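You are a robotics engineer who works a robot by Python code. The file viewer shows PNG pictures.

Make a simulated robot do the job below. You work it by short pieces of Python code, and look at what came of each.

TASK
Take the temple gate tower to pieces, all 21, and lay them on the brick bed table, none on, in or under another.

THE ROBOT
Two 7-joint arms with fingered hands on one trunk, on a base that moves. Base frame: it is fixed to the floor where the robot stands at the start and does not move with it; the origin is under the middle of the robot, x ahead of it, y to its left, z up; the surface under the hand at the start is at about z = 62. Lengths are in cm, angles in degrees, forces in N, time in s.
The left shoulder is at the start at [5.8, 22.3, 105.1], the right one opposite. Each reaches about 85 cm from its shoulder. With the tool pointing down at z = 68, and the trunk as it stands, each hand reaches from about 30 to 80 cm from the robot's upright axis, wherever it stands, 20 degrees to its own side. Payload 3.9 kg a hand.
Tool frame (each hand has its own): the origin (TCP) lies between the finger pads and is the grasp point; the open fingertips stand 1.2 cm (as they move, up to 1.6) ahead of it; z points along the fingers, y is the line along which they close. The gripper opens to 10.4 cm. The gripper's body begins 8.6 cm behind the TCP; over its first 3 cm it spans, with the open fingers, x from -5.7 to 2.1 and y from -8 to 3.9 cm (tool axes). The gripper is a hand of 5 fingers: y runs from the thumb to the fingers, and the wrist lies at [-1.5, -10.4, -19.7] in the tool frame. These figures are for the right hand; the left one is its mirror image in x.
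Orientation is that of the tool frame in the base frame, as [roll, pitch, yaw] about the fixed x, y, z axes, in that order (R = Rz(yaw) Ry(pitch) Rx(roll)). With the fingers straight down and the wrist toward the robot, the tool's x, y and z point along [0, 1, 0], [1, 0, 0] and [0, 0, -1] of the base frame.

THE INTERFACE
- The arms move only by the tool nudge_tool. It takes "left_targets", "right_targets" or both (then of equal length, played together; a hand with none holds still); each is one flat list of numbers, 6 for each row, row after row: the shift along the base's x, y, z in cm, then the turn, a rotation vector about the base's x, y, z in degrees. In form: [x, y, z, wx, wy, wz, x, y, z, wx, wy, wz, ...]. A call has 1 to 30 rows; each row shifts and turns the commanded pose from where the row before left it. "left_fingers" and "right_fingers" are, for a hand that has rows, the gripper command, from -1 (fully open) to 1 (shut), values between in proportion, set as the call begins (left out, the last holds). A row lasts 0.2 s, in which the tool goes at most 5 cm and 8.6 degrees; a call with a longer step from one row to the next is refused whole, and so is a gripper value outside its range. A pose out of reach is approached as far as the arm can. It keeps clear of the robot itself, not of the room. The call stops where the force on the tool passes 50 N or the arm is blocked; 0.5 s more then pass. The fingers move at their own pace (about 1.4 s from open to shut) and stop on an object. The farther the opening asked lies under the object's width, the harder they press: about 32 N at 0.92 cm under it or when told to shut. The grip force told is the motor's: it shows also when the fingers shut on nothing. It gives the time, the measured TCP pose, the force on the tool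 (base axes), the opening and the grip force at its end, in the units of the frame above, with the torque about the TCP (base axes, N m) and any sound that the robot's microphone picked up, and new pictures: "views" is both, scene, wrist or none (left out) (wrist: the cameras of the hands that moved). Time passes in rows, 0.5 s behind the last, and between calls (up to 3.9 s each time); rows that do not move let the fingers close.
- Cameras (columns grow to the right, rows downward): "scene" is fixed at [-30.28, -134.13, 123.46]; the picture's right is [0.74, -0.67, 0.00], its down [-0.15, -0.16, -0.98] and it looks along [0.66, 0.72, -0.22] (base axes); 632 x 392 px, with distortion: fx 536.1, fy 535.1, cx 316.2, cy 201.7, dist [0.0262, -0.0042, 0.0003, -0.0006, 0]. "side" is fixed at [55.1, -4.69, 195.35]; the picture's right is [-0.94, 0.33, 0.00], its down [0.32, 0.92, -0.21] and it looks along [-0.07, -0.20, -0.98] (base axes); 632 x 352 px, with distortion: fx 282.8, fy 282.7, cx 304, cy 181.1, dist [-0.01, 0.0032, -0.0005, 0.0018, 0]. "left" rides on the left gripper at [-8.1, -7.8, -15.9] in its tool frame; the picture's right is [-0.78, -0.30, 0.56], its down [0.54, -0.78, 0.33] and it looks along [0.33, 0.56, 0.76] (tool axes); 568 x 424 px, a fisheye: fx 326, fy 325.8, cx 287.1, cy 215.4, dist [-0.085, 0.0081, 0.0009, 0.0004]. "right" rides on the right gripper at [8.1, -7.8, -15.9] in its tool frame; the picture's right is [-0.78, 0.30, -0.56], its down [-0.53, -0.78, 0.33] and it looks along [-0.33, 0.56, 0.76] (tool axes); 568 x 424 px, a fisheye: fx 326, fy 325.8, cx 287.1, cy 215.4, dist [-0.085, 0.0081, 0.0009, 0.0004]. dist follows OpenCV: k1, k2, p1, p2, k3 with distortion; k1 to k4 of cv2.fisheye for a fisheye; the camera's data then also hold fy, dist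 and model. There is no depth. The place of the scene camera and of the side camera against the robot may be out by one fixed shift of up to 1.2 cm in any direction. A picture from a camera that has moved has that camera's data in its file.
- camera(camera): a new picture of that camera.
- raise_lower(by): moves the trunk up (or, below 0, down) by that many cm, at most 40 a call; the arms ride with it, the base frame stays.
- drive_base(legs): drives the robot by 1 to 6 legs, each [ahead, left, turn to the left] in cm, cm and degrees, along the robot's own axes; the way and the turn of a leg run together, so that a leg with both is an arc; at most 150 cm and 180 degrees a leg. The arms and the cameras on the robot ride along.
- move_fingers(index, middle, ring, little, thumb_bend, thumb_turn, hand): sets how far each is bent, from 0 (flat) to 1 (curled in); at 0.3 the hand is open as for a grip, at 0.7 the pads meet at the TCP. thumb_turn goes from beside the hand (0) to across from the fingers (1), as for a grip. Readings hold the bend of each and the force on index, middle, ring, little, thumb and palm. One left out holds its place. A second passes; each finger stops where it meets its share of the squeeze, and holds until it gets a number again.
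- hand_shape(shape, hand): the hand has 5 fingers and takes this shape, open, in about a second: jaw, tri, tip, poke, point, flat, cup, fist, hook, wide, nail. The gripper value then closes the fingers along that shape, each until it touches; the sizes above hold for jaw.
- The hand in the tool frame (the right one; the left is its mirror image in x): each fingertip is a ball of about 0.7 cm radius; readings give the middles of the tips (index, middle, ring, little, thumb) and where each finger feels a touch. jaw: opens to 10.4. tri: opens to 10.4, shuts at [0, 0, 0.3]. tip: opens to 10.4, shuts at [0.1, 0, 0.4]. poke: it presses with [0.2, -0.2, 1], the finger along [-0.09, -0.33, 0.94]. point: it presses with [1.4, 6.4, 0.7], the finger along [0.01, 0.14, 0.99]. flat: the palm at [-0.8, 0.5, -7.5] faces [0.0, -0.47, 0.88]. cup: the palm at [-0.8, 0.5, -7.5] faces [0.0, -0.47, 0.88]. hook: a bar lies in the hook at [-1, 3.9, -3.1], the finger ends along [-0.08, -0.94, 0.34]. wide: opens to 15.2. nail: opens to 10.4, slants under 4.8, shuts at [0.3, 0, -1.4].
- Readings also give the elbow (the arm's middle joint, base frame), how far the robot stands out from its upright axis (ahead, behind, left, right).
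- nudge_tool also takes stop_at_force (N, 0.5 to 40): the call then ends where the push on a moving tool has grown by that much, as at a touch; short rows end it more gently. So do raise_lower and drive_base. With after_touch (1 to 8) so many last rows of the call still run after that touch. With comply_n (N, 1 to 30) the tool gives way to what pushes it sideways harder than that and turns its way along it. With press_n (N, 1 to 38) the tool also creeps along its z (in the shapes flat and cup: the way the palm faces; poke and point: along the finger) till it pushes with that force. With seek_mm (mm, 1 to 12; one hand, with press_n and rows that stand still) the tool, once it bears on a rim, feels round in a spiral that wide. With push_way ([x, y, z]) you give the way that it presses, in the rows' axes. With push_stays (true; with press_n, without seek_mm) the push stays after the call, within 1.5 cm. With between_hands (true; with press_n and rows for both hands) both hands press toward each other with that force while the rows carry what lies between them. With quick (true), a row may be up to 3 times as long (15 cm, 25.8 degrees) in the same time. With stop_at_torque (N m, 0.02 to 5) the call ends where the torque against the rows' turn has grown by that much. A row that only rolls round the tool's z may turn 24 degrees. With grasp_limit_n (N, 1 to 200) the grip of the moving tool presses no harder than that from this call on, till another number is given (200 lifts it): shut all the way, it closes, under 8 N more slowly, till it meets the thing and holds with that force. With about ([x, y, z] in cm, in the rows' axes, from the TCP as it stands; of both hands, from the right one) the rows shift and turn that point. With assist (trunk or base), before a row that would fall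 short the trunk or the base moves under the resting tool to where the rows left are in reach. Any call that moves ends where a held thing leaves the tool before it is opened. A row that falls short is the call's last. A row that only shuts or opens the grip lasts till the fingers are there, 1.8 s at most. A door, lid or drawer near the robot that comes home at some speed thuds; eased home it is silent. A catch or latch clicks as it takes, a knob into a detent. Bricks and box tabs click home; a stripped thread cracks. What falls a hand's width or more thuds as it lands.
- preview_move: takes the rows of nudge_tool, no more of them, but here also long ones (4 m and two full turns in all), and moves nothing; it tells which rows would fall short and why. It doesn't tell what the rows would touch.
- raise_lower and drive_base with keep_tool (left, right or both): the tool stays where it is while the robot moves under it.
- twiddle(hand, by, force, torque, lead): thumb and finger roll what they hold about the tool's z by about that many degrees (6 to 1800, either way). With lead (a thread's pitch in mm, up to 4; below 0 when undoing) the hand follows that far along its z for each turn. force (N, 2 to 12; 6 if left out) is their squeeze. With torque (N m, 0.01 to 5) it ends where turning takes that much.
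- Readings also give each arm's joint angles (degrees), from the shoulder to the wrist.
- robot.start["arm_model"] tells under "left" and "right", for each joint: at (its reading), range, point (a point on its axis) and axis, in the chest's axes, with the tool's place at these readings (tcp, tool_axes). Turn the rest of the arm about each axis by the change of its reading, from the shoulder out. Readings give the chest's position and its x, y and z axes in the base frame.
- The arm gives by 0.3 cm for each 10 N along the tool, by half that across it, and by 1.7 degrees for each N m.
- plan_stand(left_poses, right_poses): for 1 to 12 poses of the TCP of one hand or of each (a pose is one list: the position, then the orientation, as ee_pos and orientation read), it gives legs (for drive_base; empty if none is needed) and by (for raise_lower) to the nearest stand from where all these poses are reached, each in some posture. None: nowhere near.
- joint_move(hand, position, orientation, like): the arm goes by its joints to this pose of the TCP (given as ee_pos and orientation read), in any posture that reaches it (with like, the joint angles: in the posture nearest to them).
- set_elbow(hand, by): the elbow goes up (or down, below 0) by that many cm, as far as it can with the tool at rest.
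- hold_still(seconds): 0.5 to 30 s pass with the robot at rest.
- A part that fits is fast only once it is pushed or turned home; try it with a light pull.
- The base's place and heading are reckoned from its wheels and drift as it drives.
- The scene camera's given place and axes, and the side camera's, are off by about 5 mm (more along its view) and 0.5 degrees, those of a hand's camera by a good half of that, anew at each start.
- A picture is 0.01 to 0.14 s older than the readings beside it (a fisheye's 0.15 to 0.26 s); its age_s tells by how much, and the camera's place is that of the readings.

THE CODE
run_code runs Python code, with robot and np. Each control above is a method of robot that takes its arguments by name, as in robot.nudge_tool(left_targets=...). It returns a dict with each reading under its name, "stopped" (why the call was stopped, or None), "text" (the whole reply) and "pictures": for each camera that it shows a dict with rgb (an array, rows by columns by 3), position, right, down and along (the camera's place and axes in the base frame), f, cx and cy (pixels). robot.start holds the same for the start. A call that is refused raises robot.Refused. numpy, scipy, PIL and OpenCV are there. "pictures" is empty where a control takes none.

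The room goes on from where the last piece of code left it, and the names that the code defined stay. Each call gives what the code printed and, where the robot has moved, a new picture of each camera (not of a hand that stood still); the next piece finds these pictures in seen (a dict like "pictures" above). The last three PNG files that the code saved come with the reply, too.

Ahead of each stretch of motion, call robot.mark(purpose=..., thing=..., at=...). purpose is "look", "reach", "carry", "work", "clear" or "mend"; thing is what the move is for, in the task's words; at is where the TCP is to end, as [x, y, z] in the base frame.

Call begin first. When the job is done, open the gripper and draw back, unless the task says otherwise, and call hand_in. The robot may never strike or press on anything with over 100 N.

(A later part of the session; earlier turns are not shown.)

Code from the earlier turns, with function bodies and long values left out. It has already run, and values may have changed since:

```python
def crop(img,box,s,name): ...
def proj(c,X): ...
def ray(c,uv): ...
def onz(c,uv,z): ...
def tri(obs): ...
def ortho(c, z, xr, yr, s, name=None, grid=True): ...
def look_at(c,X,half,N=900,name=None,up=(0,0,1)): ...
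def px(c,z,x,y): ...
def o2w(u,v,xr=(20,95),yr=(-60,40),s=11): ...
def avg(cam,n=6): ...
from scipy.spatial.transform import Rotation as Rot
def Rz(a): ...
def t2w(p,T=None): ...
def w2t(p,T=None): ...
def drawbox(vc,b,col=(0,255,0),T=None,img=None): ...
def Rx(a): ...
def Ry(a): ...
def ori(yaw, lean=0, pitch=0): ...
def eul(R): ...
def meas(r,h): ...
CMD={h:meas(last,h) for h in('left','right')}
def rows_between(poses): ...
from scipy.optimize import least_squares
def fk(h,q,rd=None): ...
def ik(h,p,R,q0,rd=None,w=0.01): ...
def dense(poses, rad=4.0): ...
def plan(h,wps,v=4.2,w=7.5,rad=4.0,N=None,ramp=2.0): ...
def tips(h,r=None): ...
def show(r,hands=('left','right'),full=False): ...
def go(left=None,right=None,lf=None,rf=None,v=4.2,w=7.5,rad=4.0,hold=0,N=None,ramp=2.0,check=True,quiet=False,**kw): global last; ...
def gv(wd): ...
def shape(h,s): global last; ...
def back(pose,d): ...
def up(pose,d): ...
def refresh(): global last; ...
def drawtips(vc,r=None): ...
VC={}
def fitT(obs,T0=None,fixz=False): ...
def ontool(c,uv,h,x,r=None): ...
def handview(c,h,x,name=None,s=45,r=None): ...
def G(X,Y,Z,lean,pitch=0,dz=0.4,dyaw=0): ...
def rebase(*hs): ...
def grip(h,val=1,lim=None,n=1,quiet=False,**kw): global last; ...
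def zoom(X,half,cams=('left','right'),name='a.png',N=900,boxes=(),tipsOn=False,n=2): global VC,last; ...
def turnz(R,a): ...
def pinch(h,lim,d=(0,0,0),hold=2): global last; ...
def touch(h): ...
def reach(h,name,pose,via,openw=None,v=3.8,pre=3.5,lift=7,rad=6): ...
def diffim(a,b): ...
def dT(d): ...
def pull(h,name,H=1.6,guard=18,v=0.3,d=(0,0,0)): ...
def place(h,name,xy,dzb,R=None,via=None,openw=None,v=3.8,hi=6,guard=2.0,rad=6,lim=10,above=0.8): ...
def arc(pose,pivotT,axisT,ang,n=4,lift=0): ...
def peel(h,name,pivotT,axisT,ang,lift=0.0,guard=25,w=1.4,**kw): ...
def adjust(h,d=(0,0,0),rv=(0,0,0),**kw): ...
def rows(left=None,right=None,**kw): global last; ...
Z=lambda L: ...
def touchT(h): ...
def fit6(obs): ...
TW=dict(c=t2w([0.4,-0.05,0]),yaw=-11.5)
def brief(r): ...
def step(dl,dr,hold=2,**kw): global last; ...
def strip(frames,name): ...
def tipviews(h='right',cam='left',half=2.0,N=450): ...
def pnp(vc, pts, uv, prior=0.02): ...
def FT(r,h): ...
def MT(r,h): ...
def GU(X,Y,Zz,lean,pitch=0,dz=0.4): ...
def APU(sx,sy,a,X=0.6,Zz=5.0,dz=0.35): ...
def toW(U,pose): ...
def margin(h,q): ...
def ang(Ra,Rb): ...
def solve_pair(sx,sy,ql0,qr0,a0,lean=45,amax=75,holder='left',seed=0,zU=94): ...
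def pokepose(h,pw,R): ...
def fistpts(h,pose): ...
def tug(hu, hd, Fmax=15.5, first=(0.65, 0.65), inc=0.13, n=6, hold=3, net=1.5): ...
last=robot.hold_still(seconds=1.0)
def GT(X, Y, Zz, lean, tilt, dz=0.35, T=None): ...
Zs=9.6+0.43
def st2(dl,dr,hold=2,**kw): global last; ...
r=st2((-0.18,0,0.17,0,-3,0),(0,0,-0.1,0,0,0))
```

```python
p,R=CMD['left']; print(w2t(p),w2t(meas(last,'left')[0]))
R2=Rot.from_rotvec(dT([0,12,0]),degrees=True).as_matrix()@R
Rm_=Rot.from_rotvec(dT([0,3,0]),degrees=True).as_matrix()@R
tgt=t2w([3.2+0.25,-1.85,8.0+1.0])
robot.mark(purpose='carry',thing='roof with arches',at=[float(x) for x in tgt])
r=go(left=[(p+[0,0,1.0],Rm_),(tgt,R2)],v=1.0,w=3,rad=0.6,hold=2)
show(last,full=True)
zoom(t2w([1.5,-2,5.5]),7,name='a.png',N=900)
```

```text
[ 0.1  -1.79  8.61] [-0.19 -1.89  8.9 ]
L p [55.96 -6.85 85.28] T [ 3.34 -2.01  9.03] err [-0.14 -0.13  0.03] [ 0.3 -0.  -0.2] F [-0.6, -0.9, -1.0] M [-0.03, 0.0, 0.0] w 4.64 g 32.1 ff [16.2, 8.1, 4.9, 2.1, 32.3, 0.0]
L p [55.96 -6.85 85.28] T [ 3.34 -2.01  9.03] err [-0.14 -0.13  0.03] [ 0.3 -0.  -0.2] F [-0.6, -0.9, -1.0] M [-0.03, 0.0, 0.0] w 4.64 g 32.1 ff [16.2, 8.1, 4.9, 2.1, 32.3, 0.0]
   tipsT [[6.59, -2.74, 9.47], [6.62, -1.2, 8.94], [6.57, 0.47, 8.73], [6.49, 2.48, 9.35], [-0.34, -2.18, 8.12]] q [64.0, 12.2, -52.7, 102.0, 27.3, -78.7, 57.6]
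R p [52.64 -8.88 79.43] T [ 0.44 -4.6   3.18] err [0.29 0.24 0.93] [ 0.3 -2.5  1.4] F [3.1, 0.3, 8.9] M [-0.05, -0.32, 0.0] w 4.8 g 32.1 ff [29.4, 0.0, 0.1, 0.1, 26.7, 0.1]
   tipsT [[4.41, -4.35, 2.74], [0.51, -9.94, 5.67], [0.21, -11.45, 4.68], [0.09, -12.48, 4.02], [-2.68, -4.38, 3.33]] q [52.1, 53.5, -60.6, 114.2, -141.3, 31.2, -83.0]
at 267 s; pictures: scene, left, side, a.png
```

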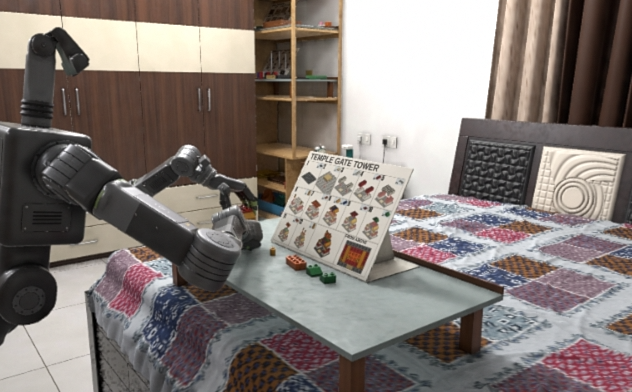

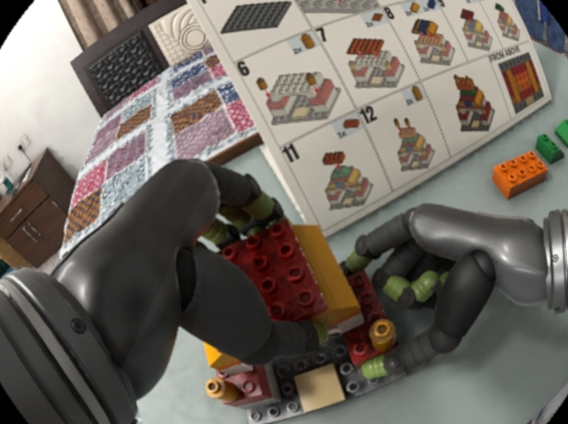

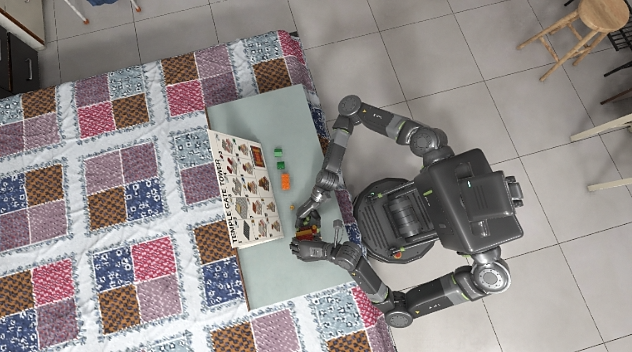

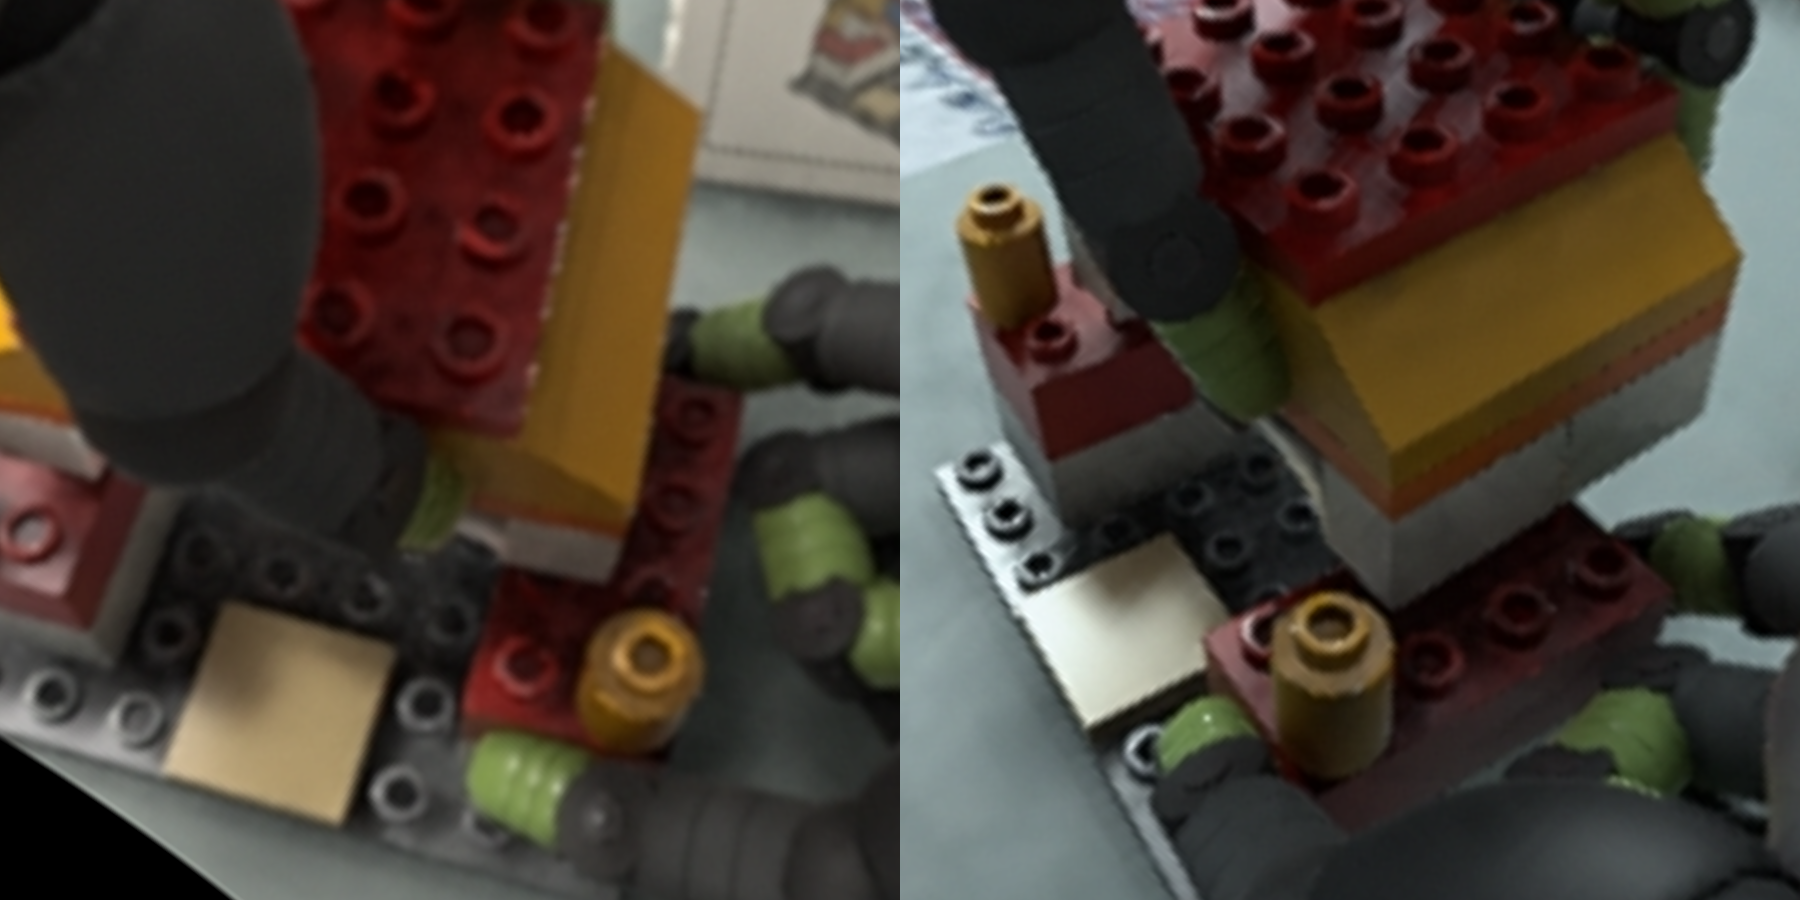

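```python
L_,R_=VC['left'],VC['right']
zs=4.91
bL=[(L_,[-2.4,-4,zs],(523,665)),(L_,[2.4,-5.6,zs],(697,412)),(L_,[0.8,-5.6,zs],(675,505)),(L_,[-2.4,-5.6,6.83],(648,652)),(L_,[-2.4,4,zs],(32,530)),
(L_,[-4.8,1.6,1.28],(165,772)),(L_,[-4.8,-1.6,1.28],(340,820)),(L_,[-1.6,-1.6,1.28],(396,645)),(L_,[-1.6,1.6,1.28],(228,603))]
bR=[(R_,[-2.4,-5.6,6.83],(428,622)),(R_,[-0.8,-5.6,zs],(532,658)),(R_,[0.8,-5.6,zs],(620,611)),(R_,[2.4,-5.6,zs],(705,566)),(R_,[-2.4,5.6,6.83],(96,199)),(R_,[-2.4,4,zs],(152,333)),
(R_,[-4.8,-1.6,1.28],(192,725)),(R_,[-4.8,1.6,1.28],(118,597)),(R_,[-1.6,1.6,1.28],(268,532))]
uL=[(L_,[-2.4,-2.4,Zs],(467,340)),(L_,[-0.8,-2.4,Zs],(495,228)),(L_,[0.8,-2.4,Zs],(523,117)),(L_,[2.4,-2.4,Zs],(548,10)),(L_,[-2.4,-0.8,Zs],(335,310)),(L_,[-0.8,-0.8,Zs],(370,198)),(L_,[0.8,-0.8,Zs],(402,93)),
(L_,[-3.2,-4.8,4.48],(608,585)),(L_,[-3.2,-3.2,4.48],(500,562)),(L_,[-3.2,3.2,4.48],(92,478))]
uR=[(R_,[-2.4,-2.4,Zs],(422,188)),(R_,[-0.8,-2.4,Zs],(526,143)),(R_,[0.8,-2.4,Zs],(620,100)),(R_,[2.4,-2.4,Zs],(708,58)),(R_,[-2.4,-0.8,Zs],(352,133)),(R_,[-3.2,-4.8,4.48],(492,612)),(R_,[3.2,-4.8,4.48],(803,415)),(R_,[-3.2,-4.8,6.4],(492,520))]
def pose6(obs,x0=None):
    def f(x):
        Rm=Rz(TW['yaw'])@Rot.from_rotvec(x[3:],degrees=True).as_matrix()
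        return np.concatenate([proj(c,Rm@np.array(p,float)+t2w(x[:3]))[0]-uv for c,p,uv in obs])
    s=least_squares(f,np.zeros(6) if x0 is None else x0); return s.x,np.sqrt(np.mean(s.fun**2))
def app6(x,p): return Rot.from_rotvec(x[3:],degrees=True).apply(np.array(p,float))+x[:3]
for nm,b,u in(('L',bL,uL),('R',bR,uR),('both',bL+bR,uL+uR)):
    xb,eb=pose6(b); xu,eu=pose6(u)
    print(nm,'base',xb.round(2),round(eb,1),'unit',xu.round(2),round(eu,1))
    for Y in(-4,4): print('    leg',Y,(app6(xu,[-1.6,Y,4.48])-app6(xb,[1.6,Y,4.48])).round(2))
```

```text
L base [ 1.09 -0.01 -0.06 -0.3   0.18 -0.64] 1.9 unit [ 3.17  0.22  1.22  1.37 -3.06  2.71] 2.1
    leg -4 [-1.12  0.04  1.08]
    leg 4 [-1.59  0.03  1.3 ]
R base [ 1.48  0.15 -0.14  0.32 -0.46 -0.94] 2.4 unit [ 3.68  0.41  0.78  1.31 -2.88  2.6 ] 1.7
    leg -4 [-0.94  0.14  0.76]
    leg 4 [-1.44  0.13  0.88]
both base [ 1.23 -0.02 -0.05 -0.3   0.3  -1.03] 6.7 unit [ 3.34  0.3   0.91  1.54 -2.51  3.53] 6.0
    leg -4 [-0.98  0.11  0.77]
    leg 4 [-1.62  0.1   1.01]
at 267 s; pictures: none, as the robot has not moved
```

```python
def T6(x):
    T=np.eye(4); T[:3,:3]=Rot.from_rotvec(x[3:],degrees=True).as_matrix(); T[:3,3]=x[:3]; return T
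def corr(pairs,off):
    # mean correction (tower frame) that takes the unit to base*off ; returns rotation vector and shift of a given point
    out=[]
    for b,u in pairs:
        xb,_=pose6(b); xu,_=pose6(u); Tt=T6(xb)@T6(np.r_[off,0,0,0]); out.append(Tt@np.linalg.inv(T6(xu)))
    return out
Cs=corr([(bL,uL),(bR,uR)],[3.2,0,0.62])
pT=w2t(meas(last,'left')[0])
d=np.mean([(C@np.r_[pT,1])[:3]-pT for C in Cs],0); rv=np.mean([Rot.from_matrix(C[:3,:3]).as_rotvec(degrees=True) for C in Cs],0)
print([((C@np.r_[pT,1])[:3]-pT).round(2) for C in Cs],d,rv)
d[2]=-0.35
r=adjust('left',d,rv,N=4,hold=2)
show(last,full=True)
zoom(t2w([2.5,-2,5.5]),7,name='a.png',N=900)
```

```text
[array([ 1.43, -0.05, -0.63]), array([ 1.21, -0.17, -0.23])] [ 1.32 -0.11 -0.43] [-1.31  2.84 -3.45]
L p [57.26 -7.   84.89] T [ 4.65 -1.92  8.64] err [-0.11  0.06 -0.01] [-0.1 -0.2 -0. ] F [0.0, 0.3, -0.5] M [-0.02, 0.01, -0.01] w 4.61 g 31.9 ff [15.6, 8.0, 5.0, 2.8, 32.3, 0.1]
L p [57.26 -7.   84.89] T [ 4.65 -1.92  8.64] err [-0.11  0.06 -0.01] [-0.1 -0.2 -0. ] F [0.0, 0.3, -0.5] M [-0.02, 0.01, -0.01] w 4.61 g 31.9 ff [15.6, 8.0, 5.0, 2.8, 32.3, 0.1]
   tipsT [[7.87, -2.83, 8.96], [7.96, -1.31, 8.38], [7.99, 0.35, 8.12], [8.05, 2.38, 8.69], [0.92, -1.91, 7.9]] q [65.1, 11.8, -50.9, 96.5, 33.9, -75.4, 52.4]
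R p [52.63 -8.87 79.44] T [ 0.42 -4.59  3.19] err [0.28 0.25 0.94] [ 0.4 -2.4  1.3] F [2.0, -0.3, 7.7] M [-0.06, -0.23, -0.05] w 4.8 g 31.8 ff [29.4, 0.0, 0.0, 0.0, 26.9, 0.0]
   tipsT [[4.4, -4.35, 2.74], [0.49, -9.94, 5.67], [0.19, -11.44, 4.68], [0.07, -12.48, 4.02], [-2.73, -4.42, 3.21]] q [52.1, 53.5, -60.6, 114.3, -141.3, 31.3, -82.8]
at 268 s; pictures: scene, left, side, a.png
```

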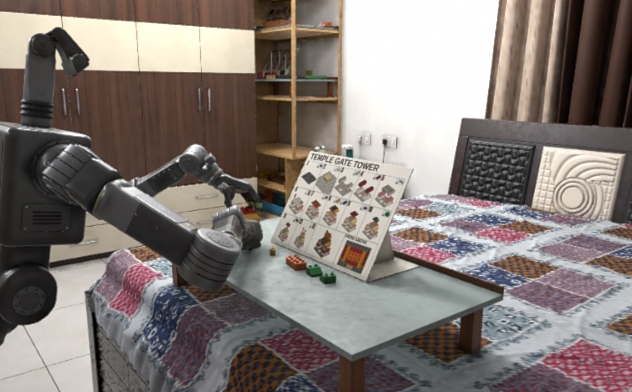

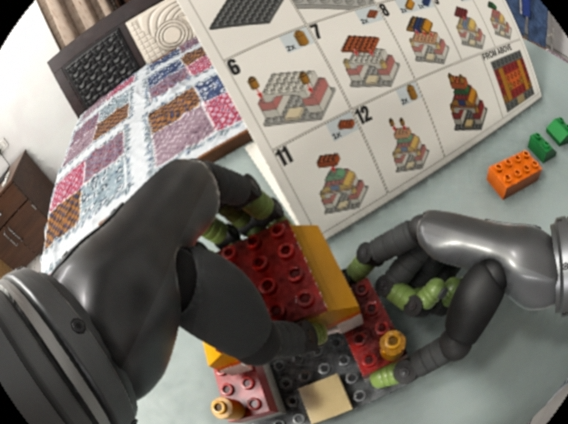

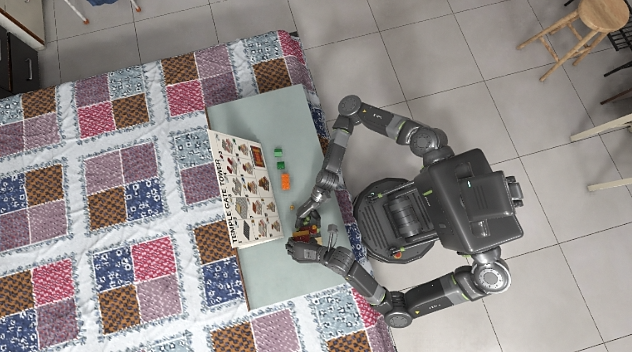

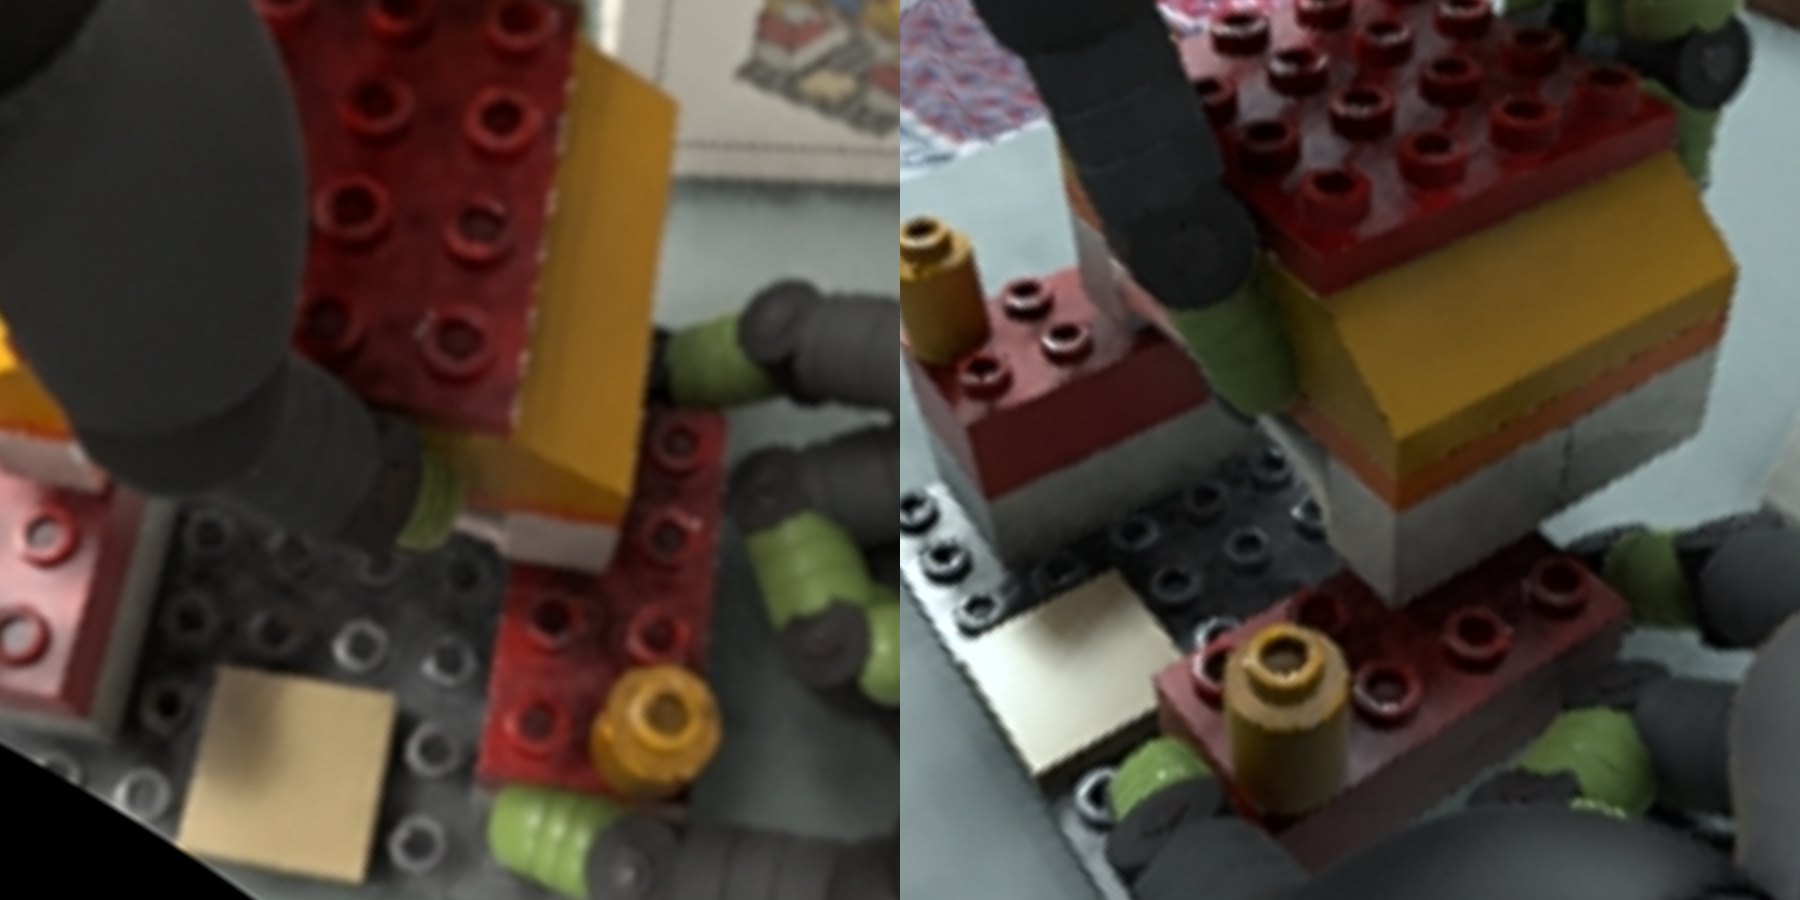

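```python
L_,R_=VC['left'],VC['right']
bL=[(L_,[-2.4,-4,zs],(537,720)),(L_,[-0.8,-4,zs],(553,616)),(L_,[2.4,-5.6,zs],(680,440)),(L_,[0.8,-5.6,zs],(670,535)),(L_,[-0.8,-5.6,zs],(659,633)),(L_,[-2.4,-5.6,6.83],(665,713)),(L_,[-2.4,4,zs],(17,632)),(L_,[-0.8,4,zs],(47,532)),
(L_,[-4.8,1.6,1.28],(180,848)),(L_,[-4.8,-1.6,1.28],(360,880)),(L_,[-1.6,-1.6,1.28],(394,693)),(L_,[-1.6,1.6,1.28],(218,667))]
bR=[(R_,[-2.4,-5.6,6.83],(385,654)),(R_,[-0.8,-5.6,zs],(486,686)),(R_,[0.8,-5.6,zs],(577,628)),(R_,[2.4,-5.6,zs],(660,575)),(R_,[-2.4,5.6,6.83],(24,232)),(R_,[-2.4,4,zs],(84,371)),(R_,[-0.8,4,zs],(165,336)),(R_,[-0.8,5.6,zs],(127,294)),
(R_,[-4.8,-1.6,1.28],(138,776)),(R_,[-4.8,1.6,1.28],(56,647)),(R_,[-1.6,1.6,1.28],(214,571))]
uL=[(L_,[-2.4,-2.4,Zs],(457,342)),(L_,[-0.8,-2.4,Zs],(480,227)),(L_,[0.8,-2.4,Zs],(502,118)),(L_,[2.4,-2.4,Zs],(522,16)),(L_,[-2.4,-0.8,Zs],(325,317)),(L_,[-0.8,-0.8,Zs],(353,207)),(L_,[0.8,-0.8,Zs],(378,101)),
(L_,[-3.2,-4.8,4.48],(606,572)),(L_,[-3.2,-3.2,4.48],(502,556)),(L_,[-3.2,3.2,4.48],(98,492))]
uR=[(R_,[-2.4,-2.4,Zs],(434,184)),(R_,[-0.8,-2.4,Zs],(534,146)),(R_,[0.8,-2.4,Zs],(625,112)),(R_,[2.4,-2.4,Zs],(711,79)),(R_,[-2.4,-0.8,Zs],(366,134)),(R_,[-0.8,-0.8,Zs],(462,101)),(R_,[-0.8,0.8,Zs],(397,62)),(R_,[-0.8,2.4,Zs],(339,28)),(R_,[-3.2,-4.8,4.48],(496,606)),(R_,[3.2,-4.8,4.48],(800,432)),(R_,[-3.2,-4.8,6.4],(497,511))]
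for nm,b,u in(('L',bL,uL),('R',bR,uR),('both',bL+bR,uL+uR)):
    xb,eb=pose6(b); xu,eu=pose6(u)
    print(nm,'base',xb.round(2),round(eb,1),'unit',xu.round(2),round(eu,1))
    for Y in(-4,4): print('    leg',Y,(app6(xu,[-1.6,Y,4.48])-app6(xb,[1.6,Y,4.48])).round(2))
```

```text
L base [ 1.08  0.04  0.03  0.14  0.08 -0.2 ] 1.6 unit [ 4.28  0.06  0.7  -0.49 -0.49 -0.65] 1.2
    leg -4 [-0.07  0.1   0.7 ]
    leg 4 [-0.01  0.1   0.61]
R base [ 1.44  0.11 -0.13 -0.19 -0.24 -0.63] 1.8 unit [ 4.7   0.14  0.26 -1.34  0.12 -0.76] 2.0
    leg -4 [0.08 0.16 0.46]
    leg 4 [0.1  0.15 0.3 ]
both base [ 1.21 -0.05  0.   -0.62  0.26 -0.89] 6.2 unit [ 4.42  0.04  0.41 -0.74  0.21 -0.42] 5.6
    leg -4 [0.04 0.14 0.43]
    leg 4 [-0.02  0.14  0.42]
at 268 s; pictures: none, as the robot has not moved
```

```python
TW['c']=TW['c']+dT([1.2,0,0]); TW['yaw']=-10.3-0.6
robot.mark(purpose='work',thing='front arch',at=[float(x) for x in CMD['left'][0]+[0,0,-0.6]])
r=st2((-0.02,-0.15,-0.35,0.7,0,0),(0.25,0,0.15),hold=1)
for k in range(4):
    r=st2((0,0,-0.33),(0,0,0),hold=1)
    if r.get('heard') or FT(r,'left')[2]>13: break
zoom(t2w([1.5,-2,5.5]),7,name='a.png',N=900)
```

```text
t 268.5   | L F [0.7 0.2 1.6] M [ 1.  1. -1.] ff [15.8, 8.1, 5.2, 3.0, 32.1] | R F [-0.1  1.3  8.3] M [  7. -16. -10.] ff 27.3 28.0
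      Li [ 6.71 -2.96  8.81] Lm [ 6.79 -1.43  8.24] Lt [-0.27 -2.06  7.76] Ri [ 3.23 -4.32  2.69] Rt [-3.82 -4.47  3.22]
t 269.1   | L F [2.  0.5 4.7] M [3. 4. 0.] ff [16.2, 8.2, 5.1, 3.0, 32.0] | R F [-1.4  0.6  9.5] M [ -1. -10. -10.] ff 27.3 28.2
      Li [ 6.7  -2.98  8.77] Lm [ 6.78 -1.45  8.21] Lt [-0.27 -2.06  7.72] Ri [ 3.22 -4.31  2.69] Rt [-3.82 -4.46  3.22]
t 269.8   | L F [0.7 0.3 8. ] M [ 8. 16. -3.] ff [16.6, 7.9, 4.8, 2.7, 32.4] | R F [-0.8  1.   8.6] M [  1. -10.  -8.] ff 27.7 27.9
      Li [ 6.75 -2.87  8.5 ] Lm [ 6.83 -1.34  7.93] Lt [-0.21 -2.    7.47] Ri [ 3.22 -4.3   2.7 ] Rt [-3.84 -4.47  3.15]
t 270.3   | L F [ 0.9  1.5 11.7] M [12. 19. -7.] ff [16.7, 8.2, 4.9, 3.5, 33.0] | R F [1.2 1.3 8.5] M [ -1. -10. -14.] ff 28.0 27.7
      Li [ 6.68 -2.95  8.53] Lm [ 6.76 -1.42  7.97] Lt [-0.28 -2.09  7.49] Ri [ 3.22 -4.29  2.71] Rt [-3.84 -4.46  3.16]
t 270.9   | L F [ 0.8  3.2 16.4] M [ 9. 18. -2.] ff [16.2, 8.2, 4.8, 3.0, 33.0] | R F [0.5 1.5 8.9] M [ -1.  -3. -15.] ff 28.3 27.6
      Li [ 6.73 -2.96  8.46] Lm [ 6.81 -1.43  7.89] Lt [-0.23 -2.1   7.41] Ri [ 3.24 -4.31  2.82] Rt [-3.82 -4.48  3.27]
at 271 s; pictures: scene, left, side, a.png
```

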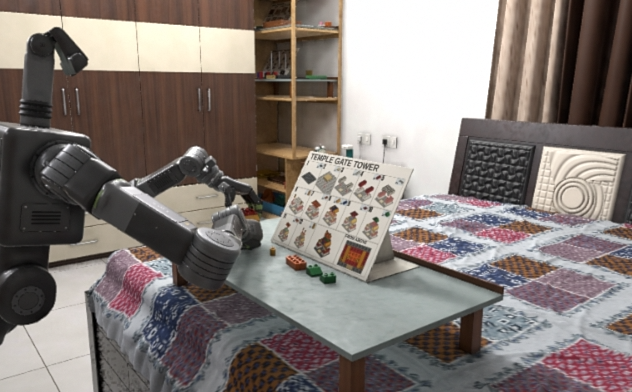

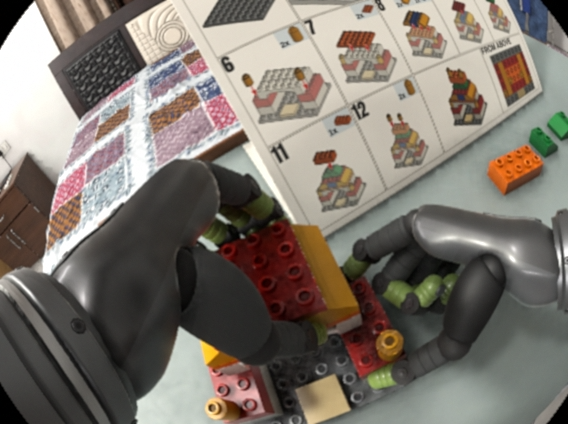

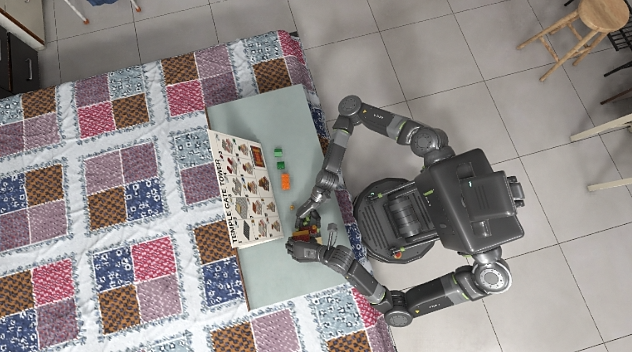

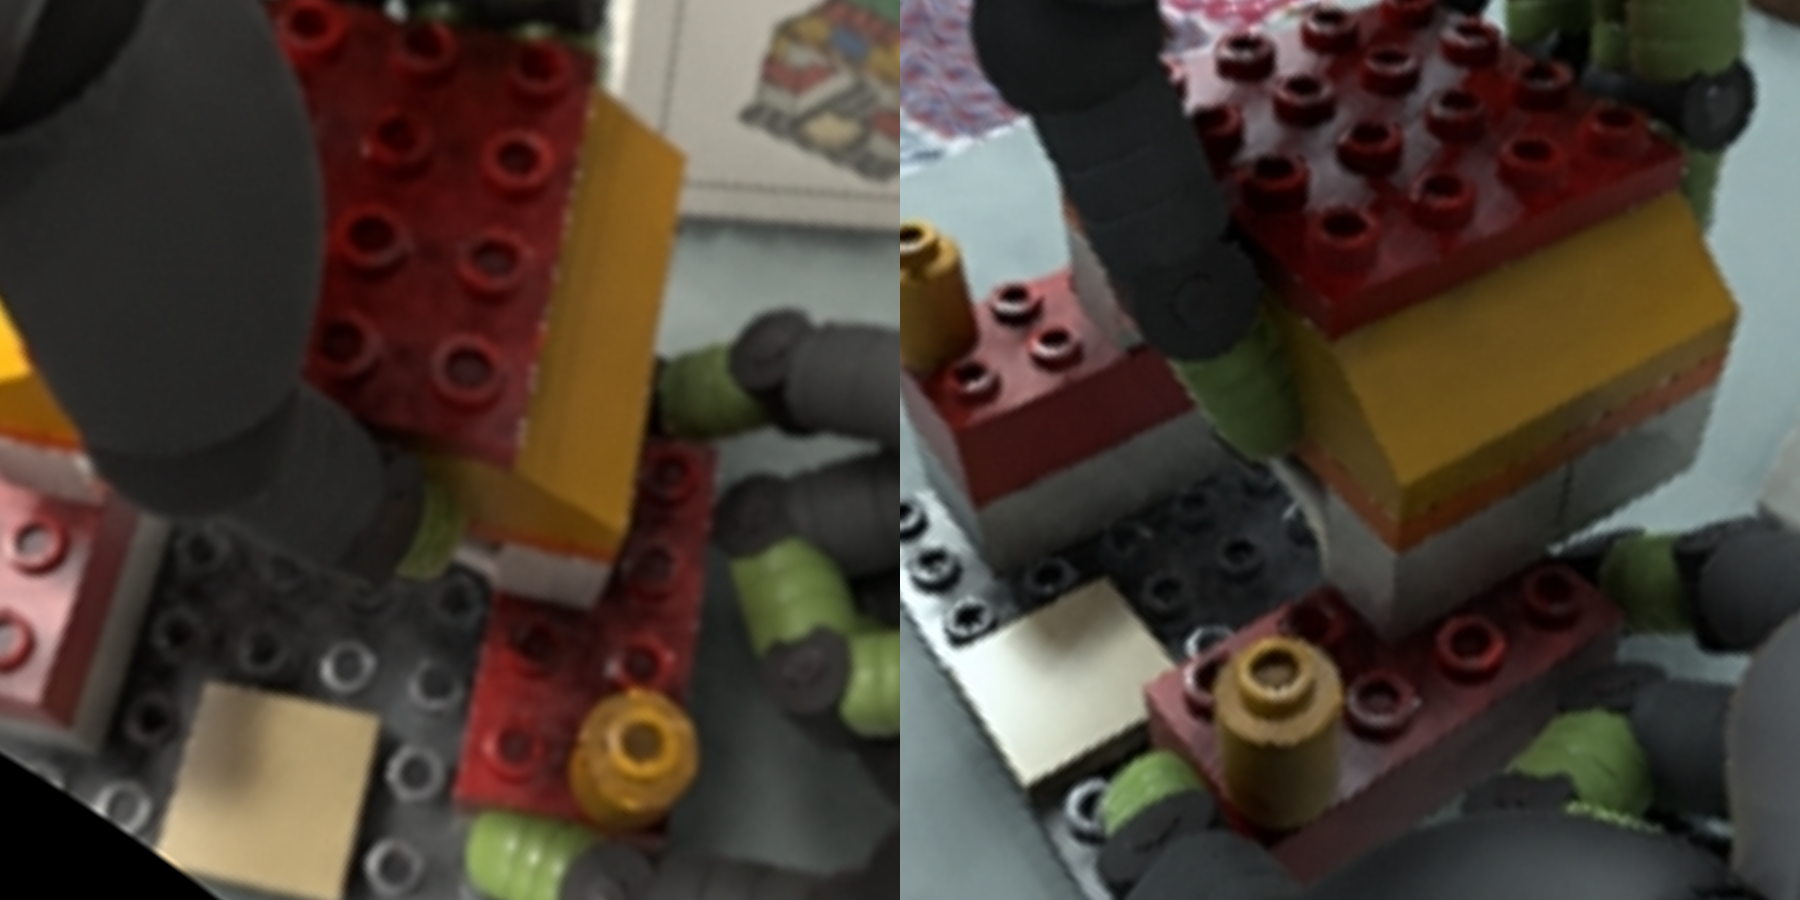

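```python
L_,R_=VC['left'],VC['right']
bL=[(L_,[-2.4,-4,zs],(517,745)),(L_,[-0.8,-4,zs],(537,643)),(L_,[2.4,-5.6,zs],(672,472)),(L_,[0.8,-5.6,zs],(658,566)),(L_,[-0.8,-5.6,zs],(645,660)),(L_,[-2.4,-5.6,6.83],(641,741)),(L_,[-0.8,4,zs],(36,540)),
(L_,[-4.8,1.6,1.28],(160,858)),(L_,[-1.6,-1.6,1.28],(378,715)),(L_,[-1.6,1.6,1.28],(205,684))]
bR=[(R_,[-2.4,-5.6,6.83],(375,668)),(R_,[-0.8,-5.6,zs],(479,697)),(R_,[0.8,-5.6,zs],(570,641)),(R_,[2.4,-5.6,zs],(655,588)),(R_,[-2.4,5.6,6.83],(14,238)),(R_,[-2.4,4,zs],(73,377)),(R_,[-0.8,4,zs],(154,343)),(R_,[-0.8,5.6,zs],(116,299)),
(R_,[-4.8,-1.6,1.28],(126,785)),(R_,[-4.8,1.6,1.28],(45,653)),(R_,[-1.6,1.6,1.28],(204,579))]
uL=[(L_,[-2.4,-2.4,Zs],(467,369)),(L_,[-0.8,-2.4,Zs],(494,259)),(L_,[0.8,-2.4,Zs],(518,158)),(L_,[2.4,-2.4,Zs],(542,64)),(L_,[-2.4,-0.8,Zs],(342,342)),(L_,[-0.8,-0.8,Zs],(371,236)),(L_,[0.8,-0.8,Zs],(398,137)),(L_,[2.4,0.8,Zs],(314,24)),
(L_,[-3.2,-4.8,4.48],(596,608)),(L_,[-3.2,-3.2,4.48],(493,589)),(L_,[-3.2,3.2,4.48],(100,507))]
uR=[(R_,[-2.4,-2.4,Zs],(443,227)),(R_,[-0.8,-2.4,Zs],(541,190)),(R_,[0.8,-2.4,Zs],(632,154)),(R_,[2.4,-2.4,Zs],(716,121)),(R_,[-2.4,-0.8,Zs],(375,171)),(R_,[-0.8,-0.8,Zs],(470,138)),(R_,[-0.8,0.8,Zs],(405,91)),(R_,[-0.8,2.4,Zs],(346,49)),(R_,[-3.2,-4.8,4.48],(493,640)),(R_,[3.2,-4.8,4.48],(798,464)),(R_,[-3.2,-4.8,6.4],(497,553))]
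for nm,b,u in(('L',bL,uL),('R',bR,uR),('both',bL+bR,uL+uR)):
    xb,eb=pose6(b); xu,eu=pose6(u)
    print(nm,'base',xb.round(2),round(eb,1),'unit',xu.round(2),round(eu,1))
    for Y in(-4,4): print('    leg',Y,(app6(xu,[-1.6,Y,4.48])-app6(xb,[1.6,Y,4.48])).round(2))
zoom(t2w([1.5,-4.8,4.6]),2.5,name='a.png',N=700,n=4)
zoom(t2w([0.5,3.5,4.6]),2.5,name='b.png',N=700,n=4)
```

```text
L base [-0.23  0.1  -0.18 -0.01 -0.16  0.19] 2.5 unit [ 2.91  0.22  0.05  1.46  0.63 -0.05] 1.2
    leg -4 [-0.02  0.01  0.14]
    leg 4 [0.01 0.   0.34]
R base [ 0.17  0.03 -0.13 -0.02  0.16 -0.12] 2.0 unit [ 3.54  0.18 -0.06  1.01  0.13 -0.61] 1.3
    leg -4 [0.14 0.09 0.01]
    leg 4 [0.21 0.09 0.16]
both base [-0.03  0.05 -0.19 -0.09  0.58 -0.57] 9.5 unit [ 3.11  0.17 -0.05  1.22  0.99  0.38] 10.5
    leg -4 [0.04 0.03 0.09]
    leg 4 [-0.09  0.03  0.27]
at 271 s; pictures: a.png, b.png
```

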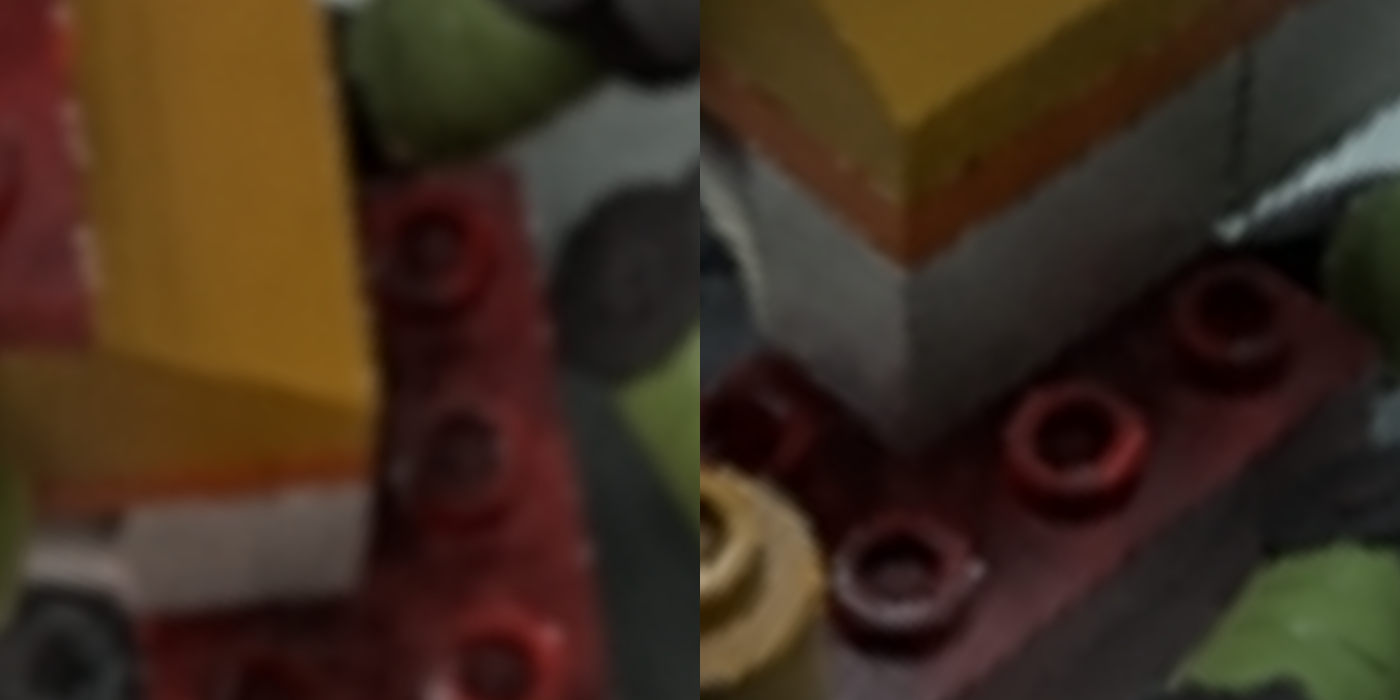

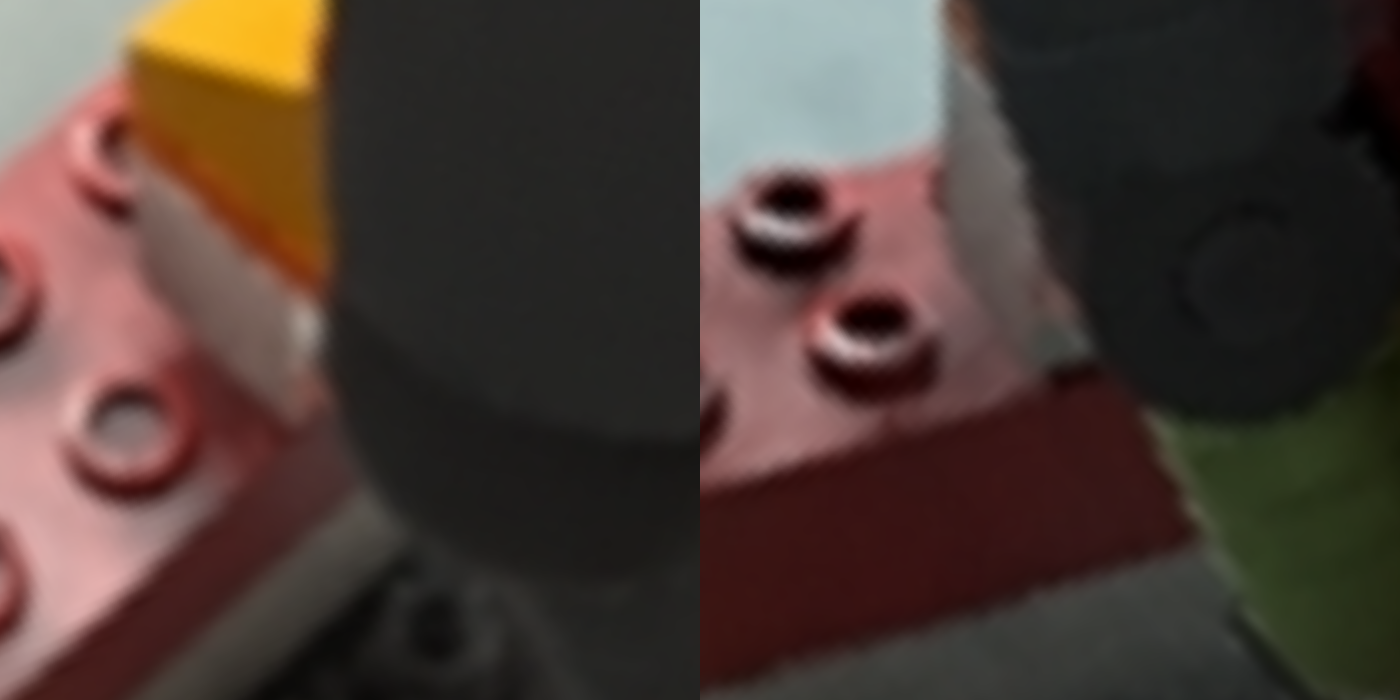

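```python
r=st2((0,0.45,0,-1.5,0,0),(0,0,0),hold=2)
if not r.get('heard'): r=st2((0,0.3,0,-1.5,0,0),(0,0,0),hold=2)
zoom(t2w([0.5,3.5,4.6]),2.5,name='b.png',N=700,n=4)
```

```text
t 271.6   | L F [ 0.8 -2.1 15. ] M [ 8. 17. -5.] ff [17.2, 8.1, 4.6, 2.6, 32.1] | R F [0.9 2.  8.7] M [  1.  -4. -12.] ff 28.2 27.7
      Li [ 6.72 -2.81  8.33] Lm [ 6.81 -1.29  7.73] Lt [-0.23 -1.94  7.23] Ri [ 3.24 -4.32  2.81] Rt [-3.82 -4.48  3.28]
t 272.4 click  | L F [ 2.2 -5.7 12.3] M [ 13.  12. -10.] ff [17.4, 8.2, 4.7, 2.6, 31.5] | R F [-0.2  3.   8.6] M [  3.  -5. -13.] ff 28.0 27.8
      Li [ 6.74 -2.81  8.47] Lm [ 6.83 -1.32  7.83] Lt [-0.21 -1.98  7.34] Ri [ 3.24 -4.31  2.81] Rt [-3.82 -4.47  3.28]
at 272 s; pictures: scene, left, side, b.png
```

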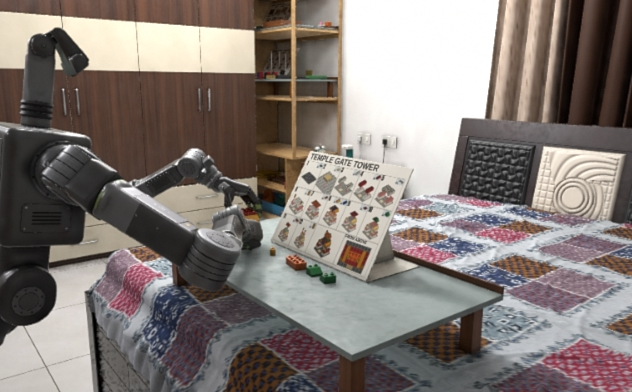

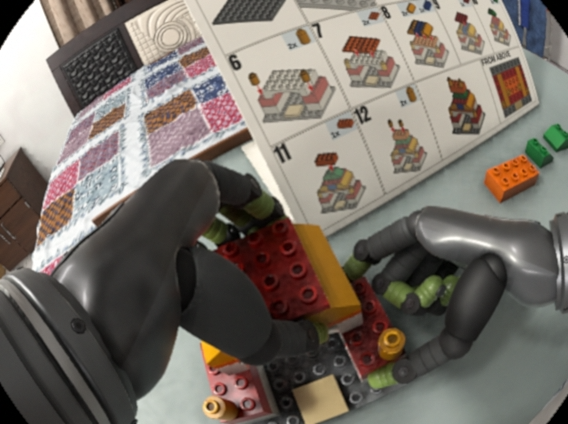

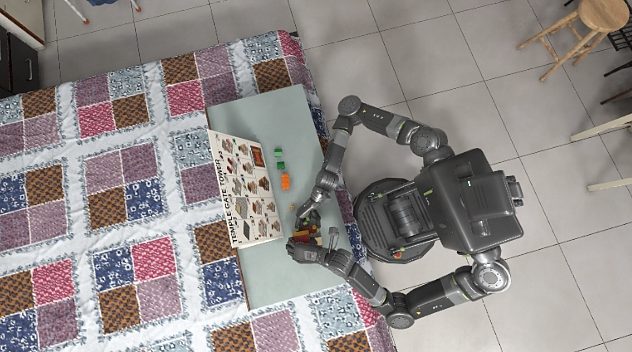

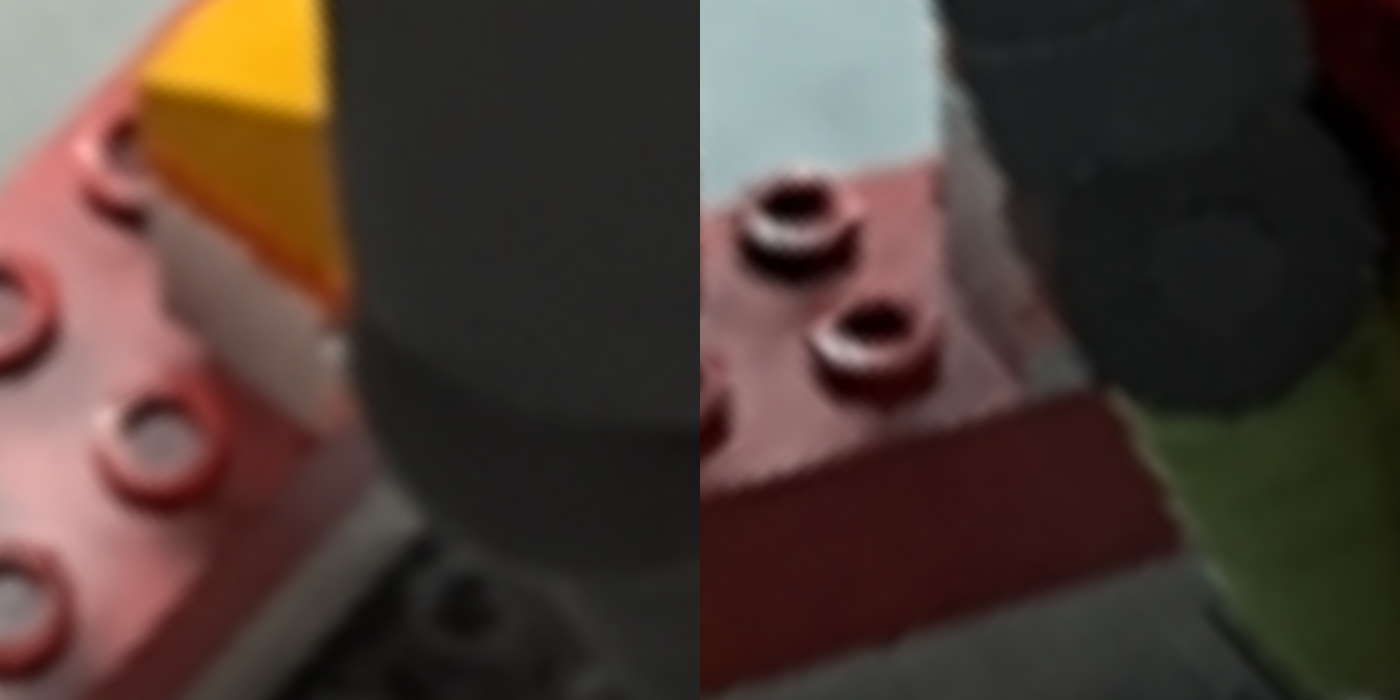

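```python
def seam(r,X0=None):
    p=w2t(meas(r,'left')[0]); F=-FT(r,'left'); C=-MT(r,'left')
    tr=w2t(tips('right',r)); tl=w2t(tips('left',r))
    x0=(tl[0,0]+tl[4,0])/2-3.25 if X0 is None else X0     # front face of the seated arch
    My=lambda qx,qz: C[1]+(p[2]-qz)*F[0]-(p[0]-qx)*F[2]
    s=dict(H=F[0],V=F[2],Fy=F[1],Ms=-My(x0,6.4),Mlf=-My(x0,4.48),Mlb=My(x0+3.2,4.48),x0=x0,Cx=C[0],Cz=C[2])
    print('      ',{k:round(float(v),1) for k,v in s.items()}); return s
seam(last)
robot.mark(purpose='work',thing='roof on front arch',at=[float(x) for x in CMD['left'][0]+dT([1.5,0,0.5])])
r=st2((0.5,-0.45,0.35,2,-3,0),(-0.4,0,0),hold=1); s=seam(r)
```

```text
{'H': -2.2, 'V': -12.3, 'Fy': 5.7, 'Ms': -27.7, 'Mlf': -23.4, 'Mlb': -16.1, 'x0': 0.0, 'Cx': -13.0, 'Cz': 10.0}
t 273.1   | L F [-9.2  0.4  8.9] M [ 0. 25.  2.] ff [14.2, 6.3, 3.4, 1.2, 33.7] | R F [6.7 2.2 7.8] M [  1.  -4. -13.] ff 30.5 24.3
      Li [ 6.75 -2.67  8.38] Lm [ 6.9  -1.22  7.71] Lt [-0.17 -1.83  7.  ] Ri [ 3.42 -4.17  2.88] Rt [-3.62 -4.36  3.23]
       {'H': 9.2, 'V': -8.9, 'Fy': -0.4, 'Ms': -20.5, 'Mlf': -38.3, 'Mlb': 9.8, 'x0': 0.0, 'Cx': -0.2, 'Cz': -2.0}
at 273 s; pictures: scene, side
```

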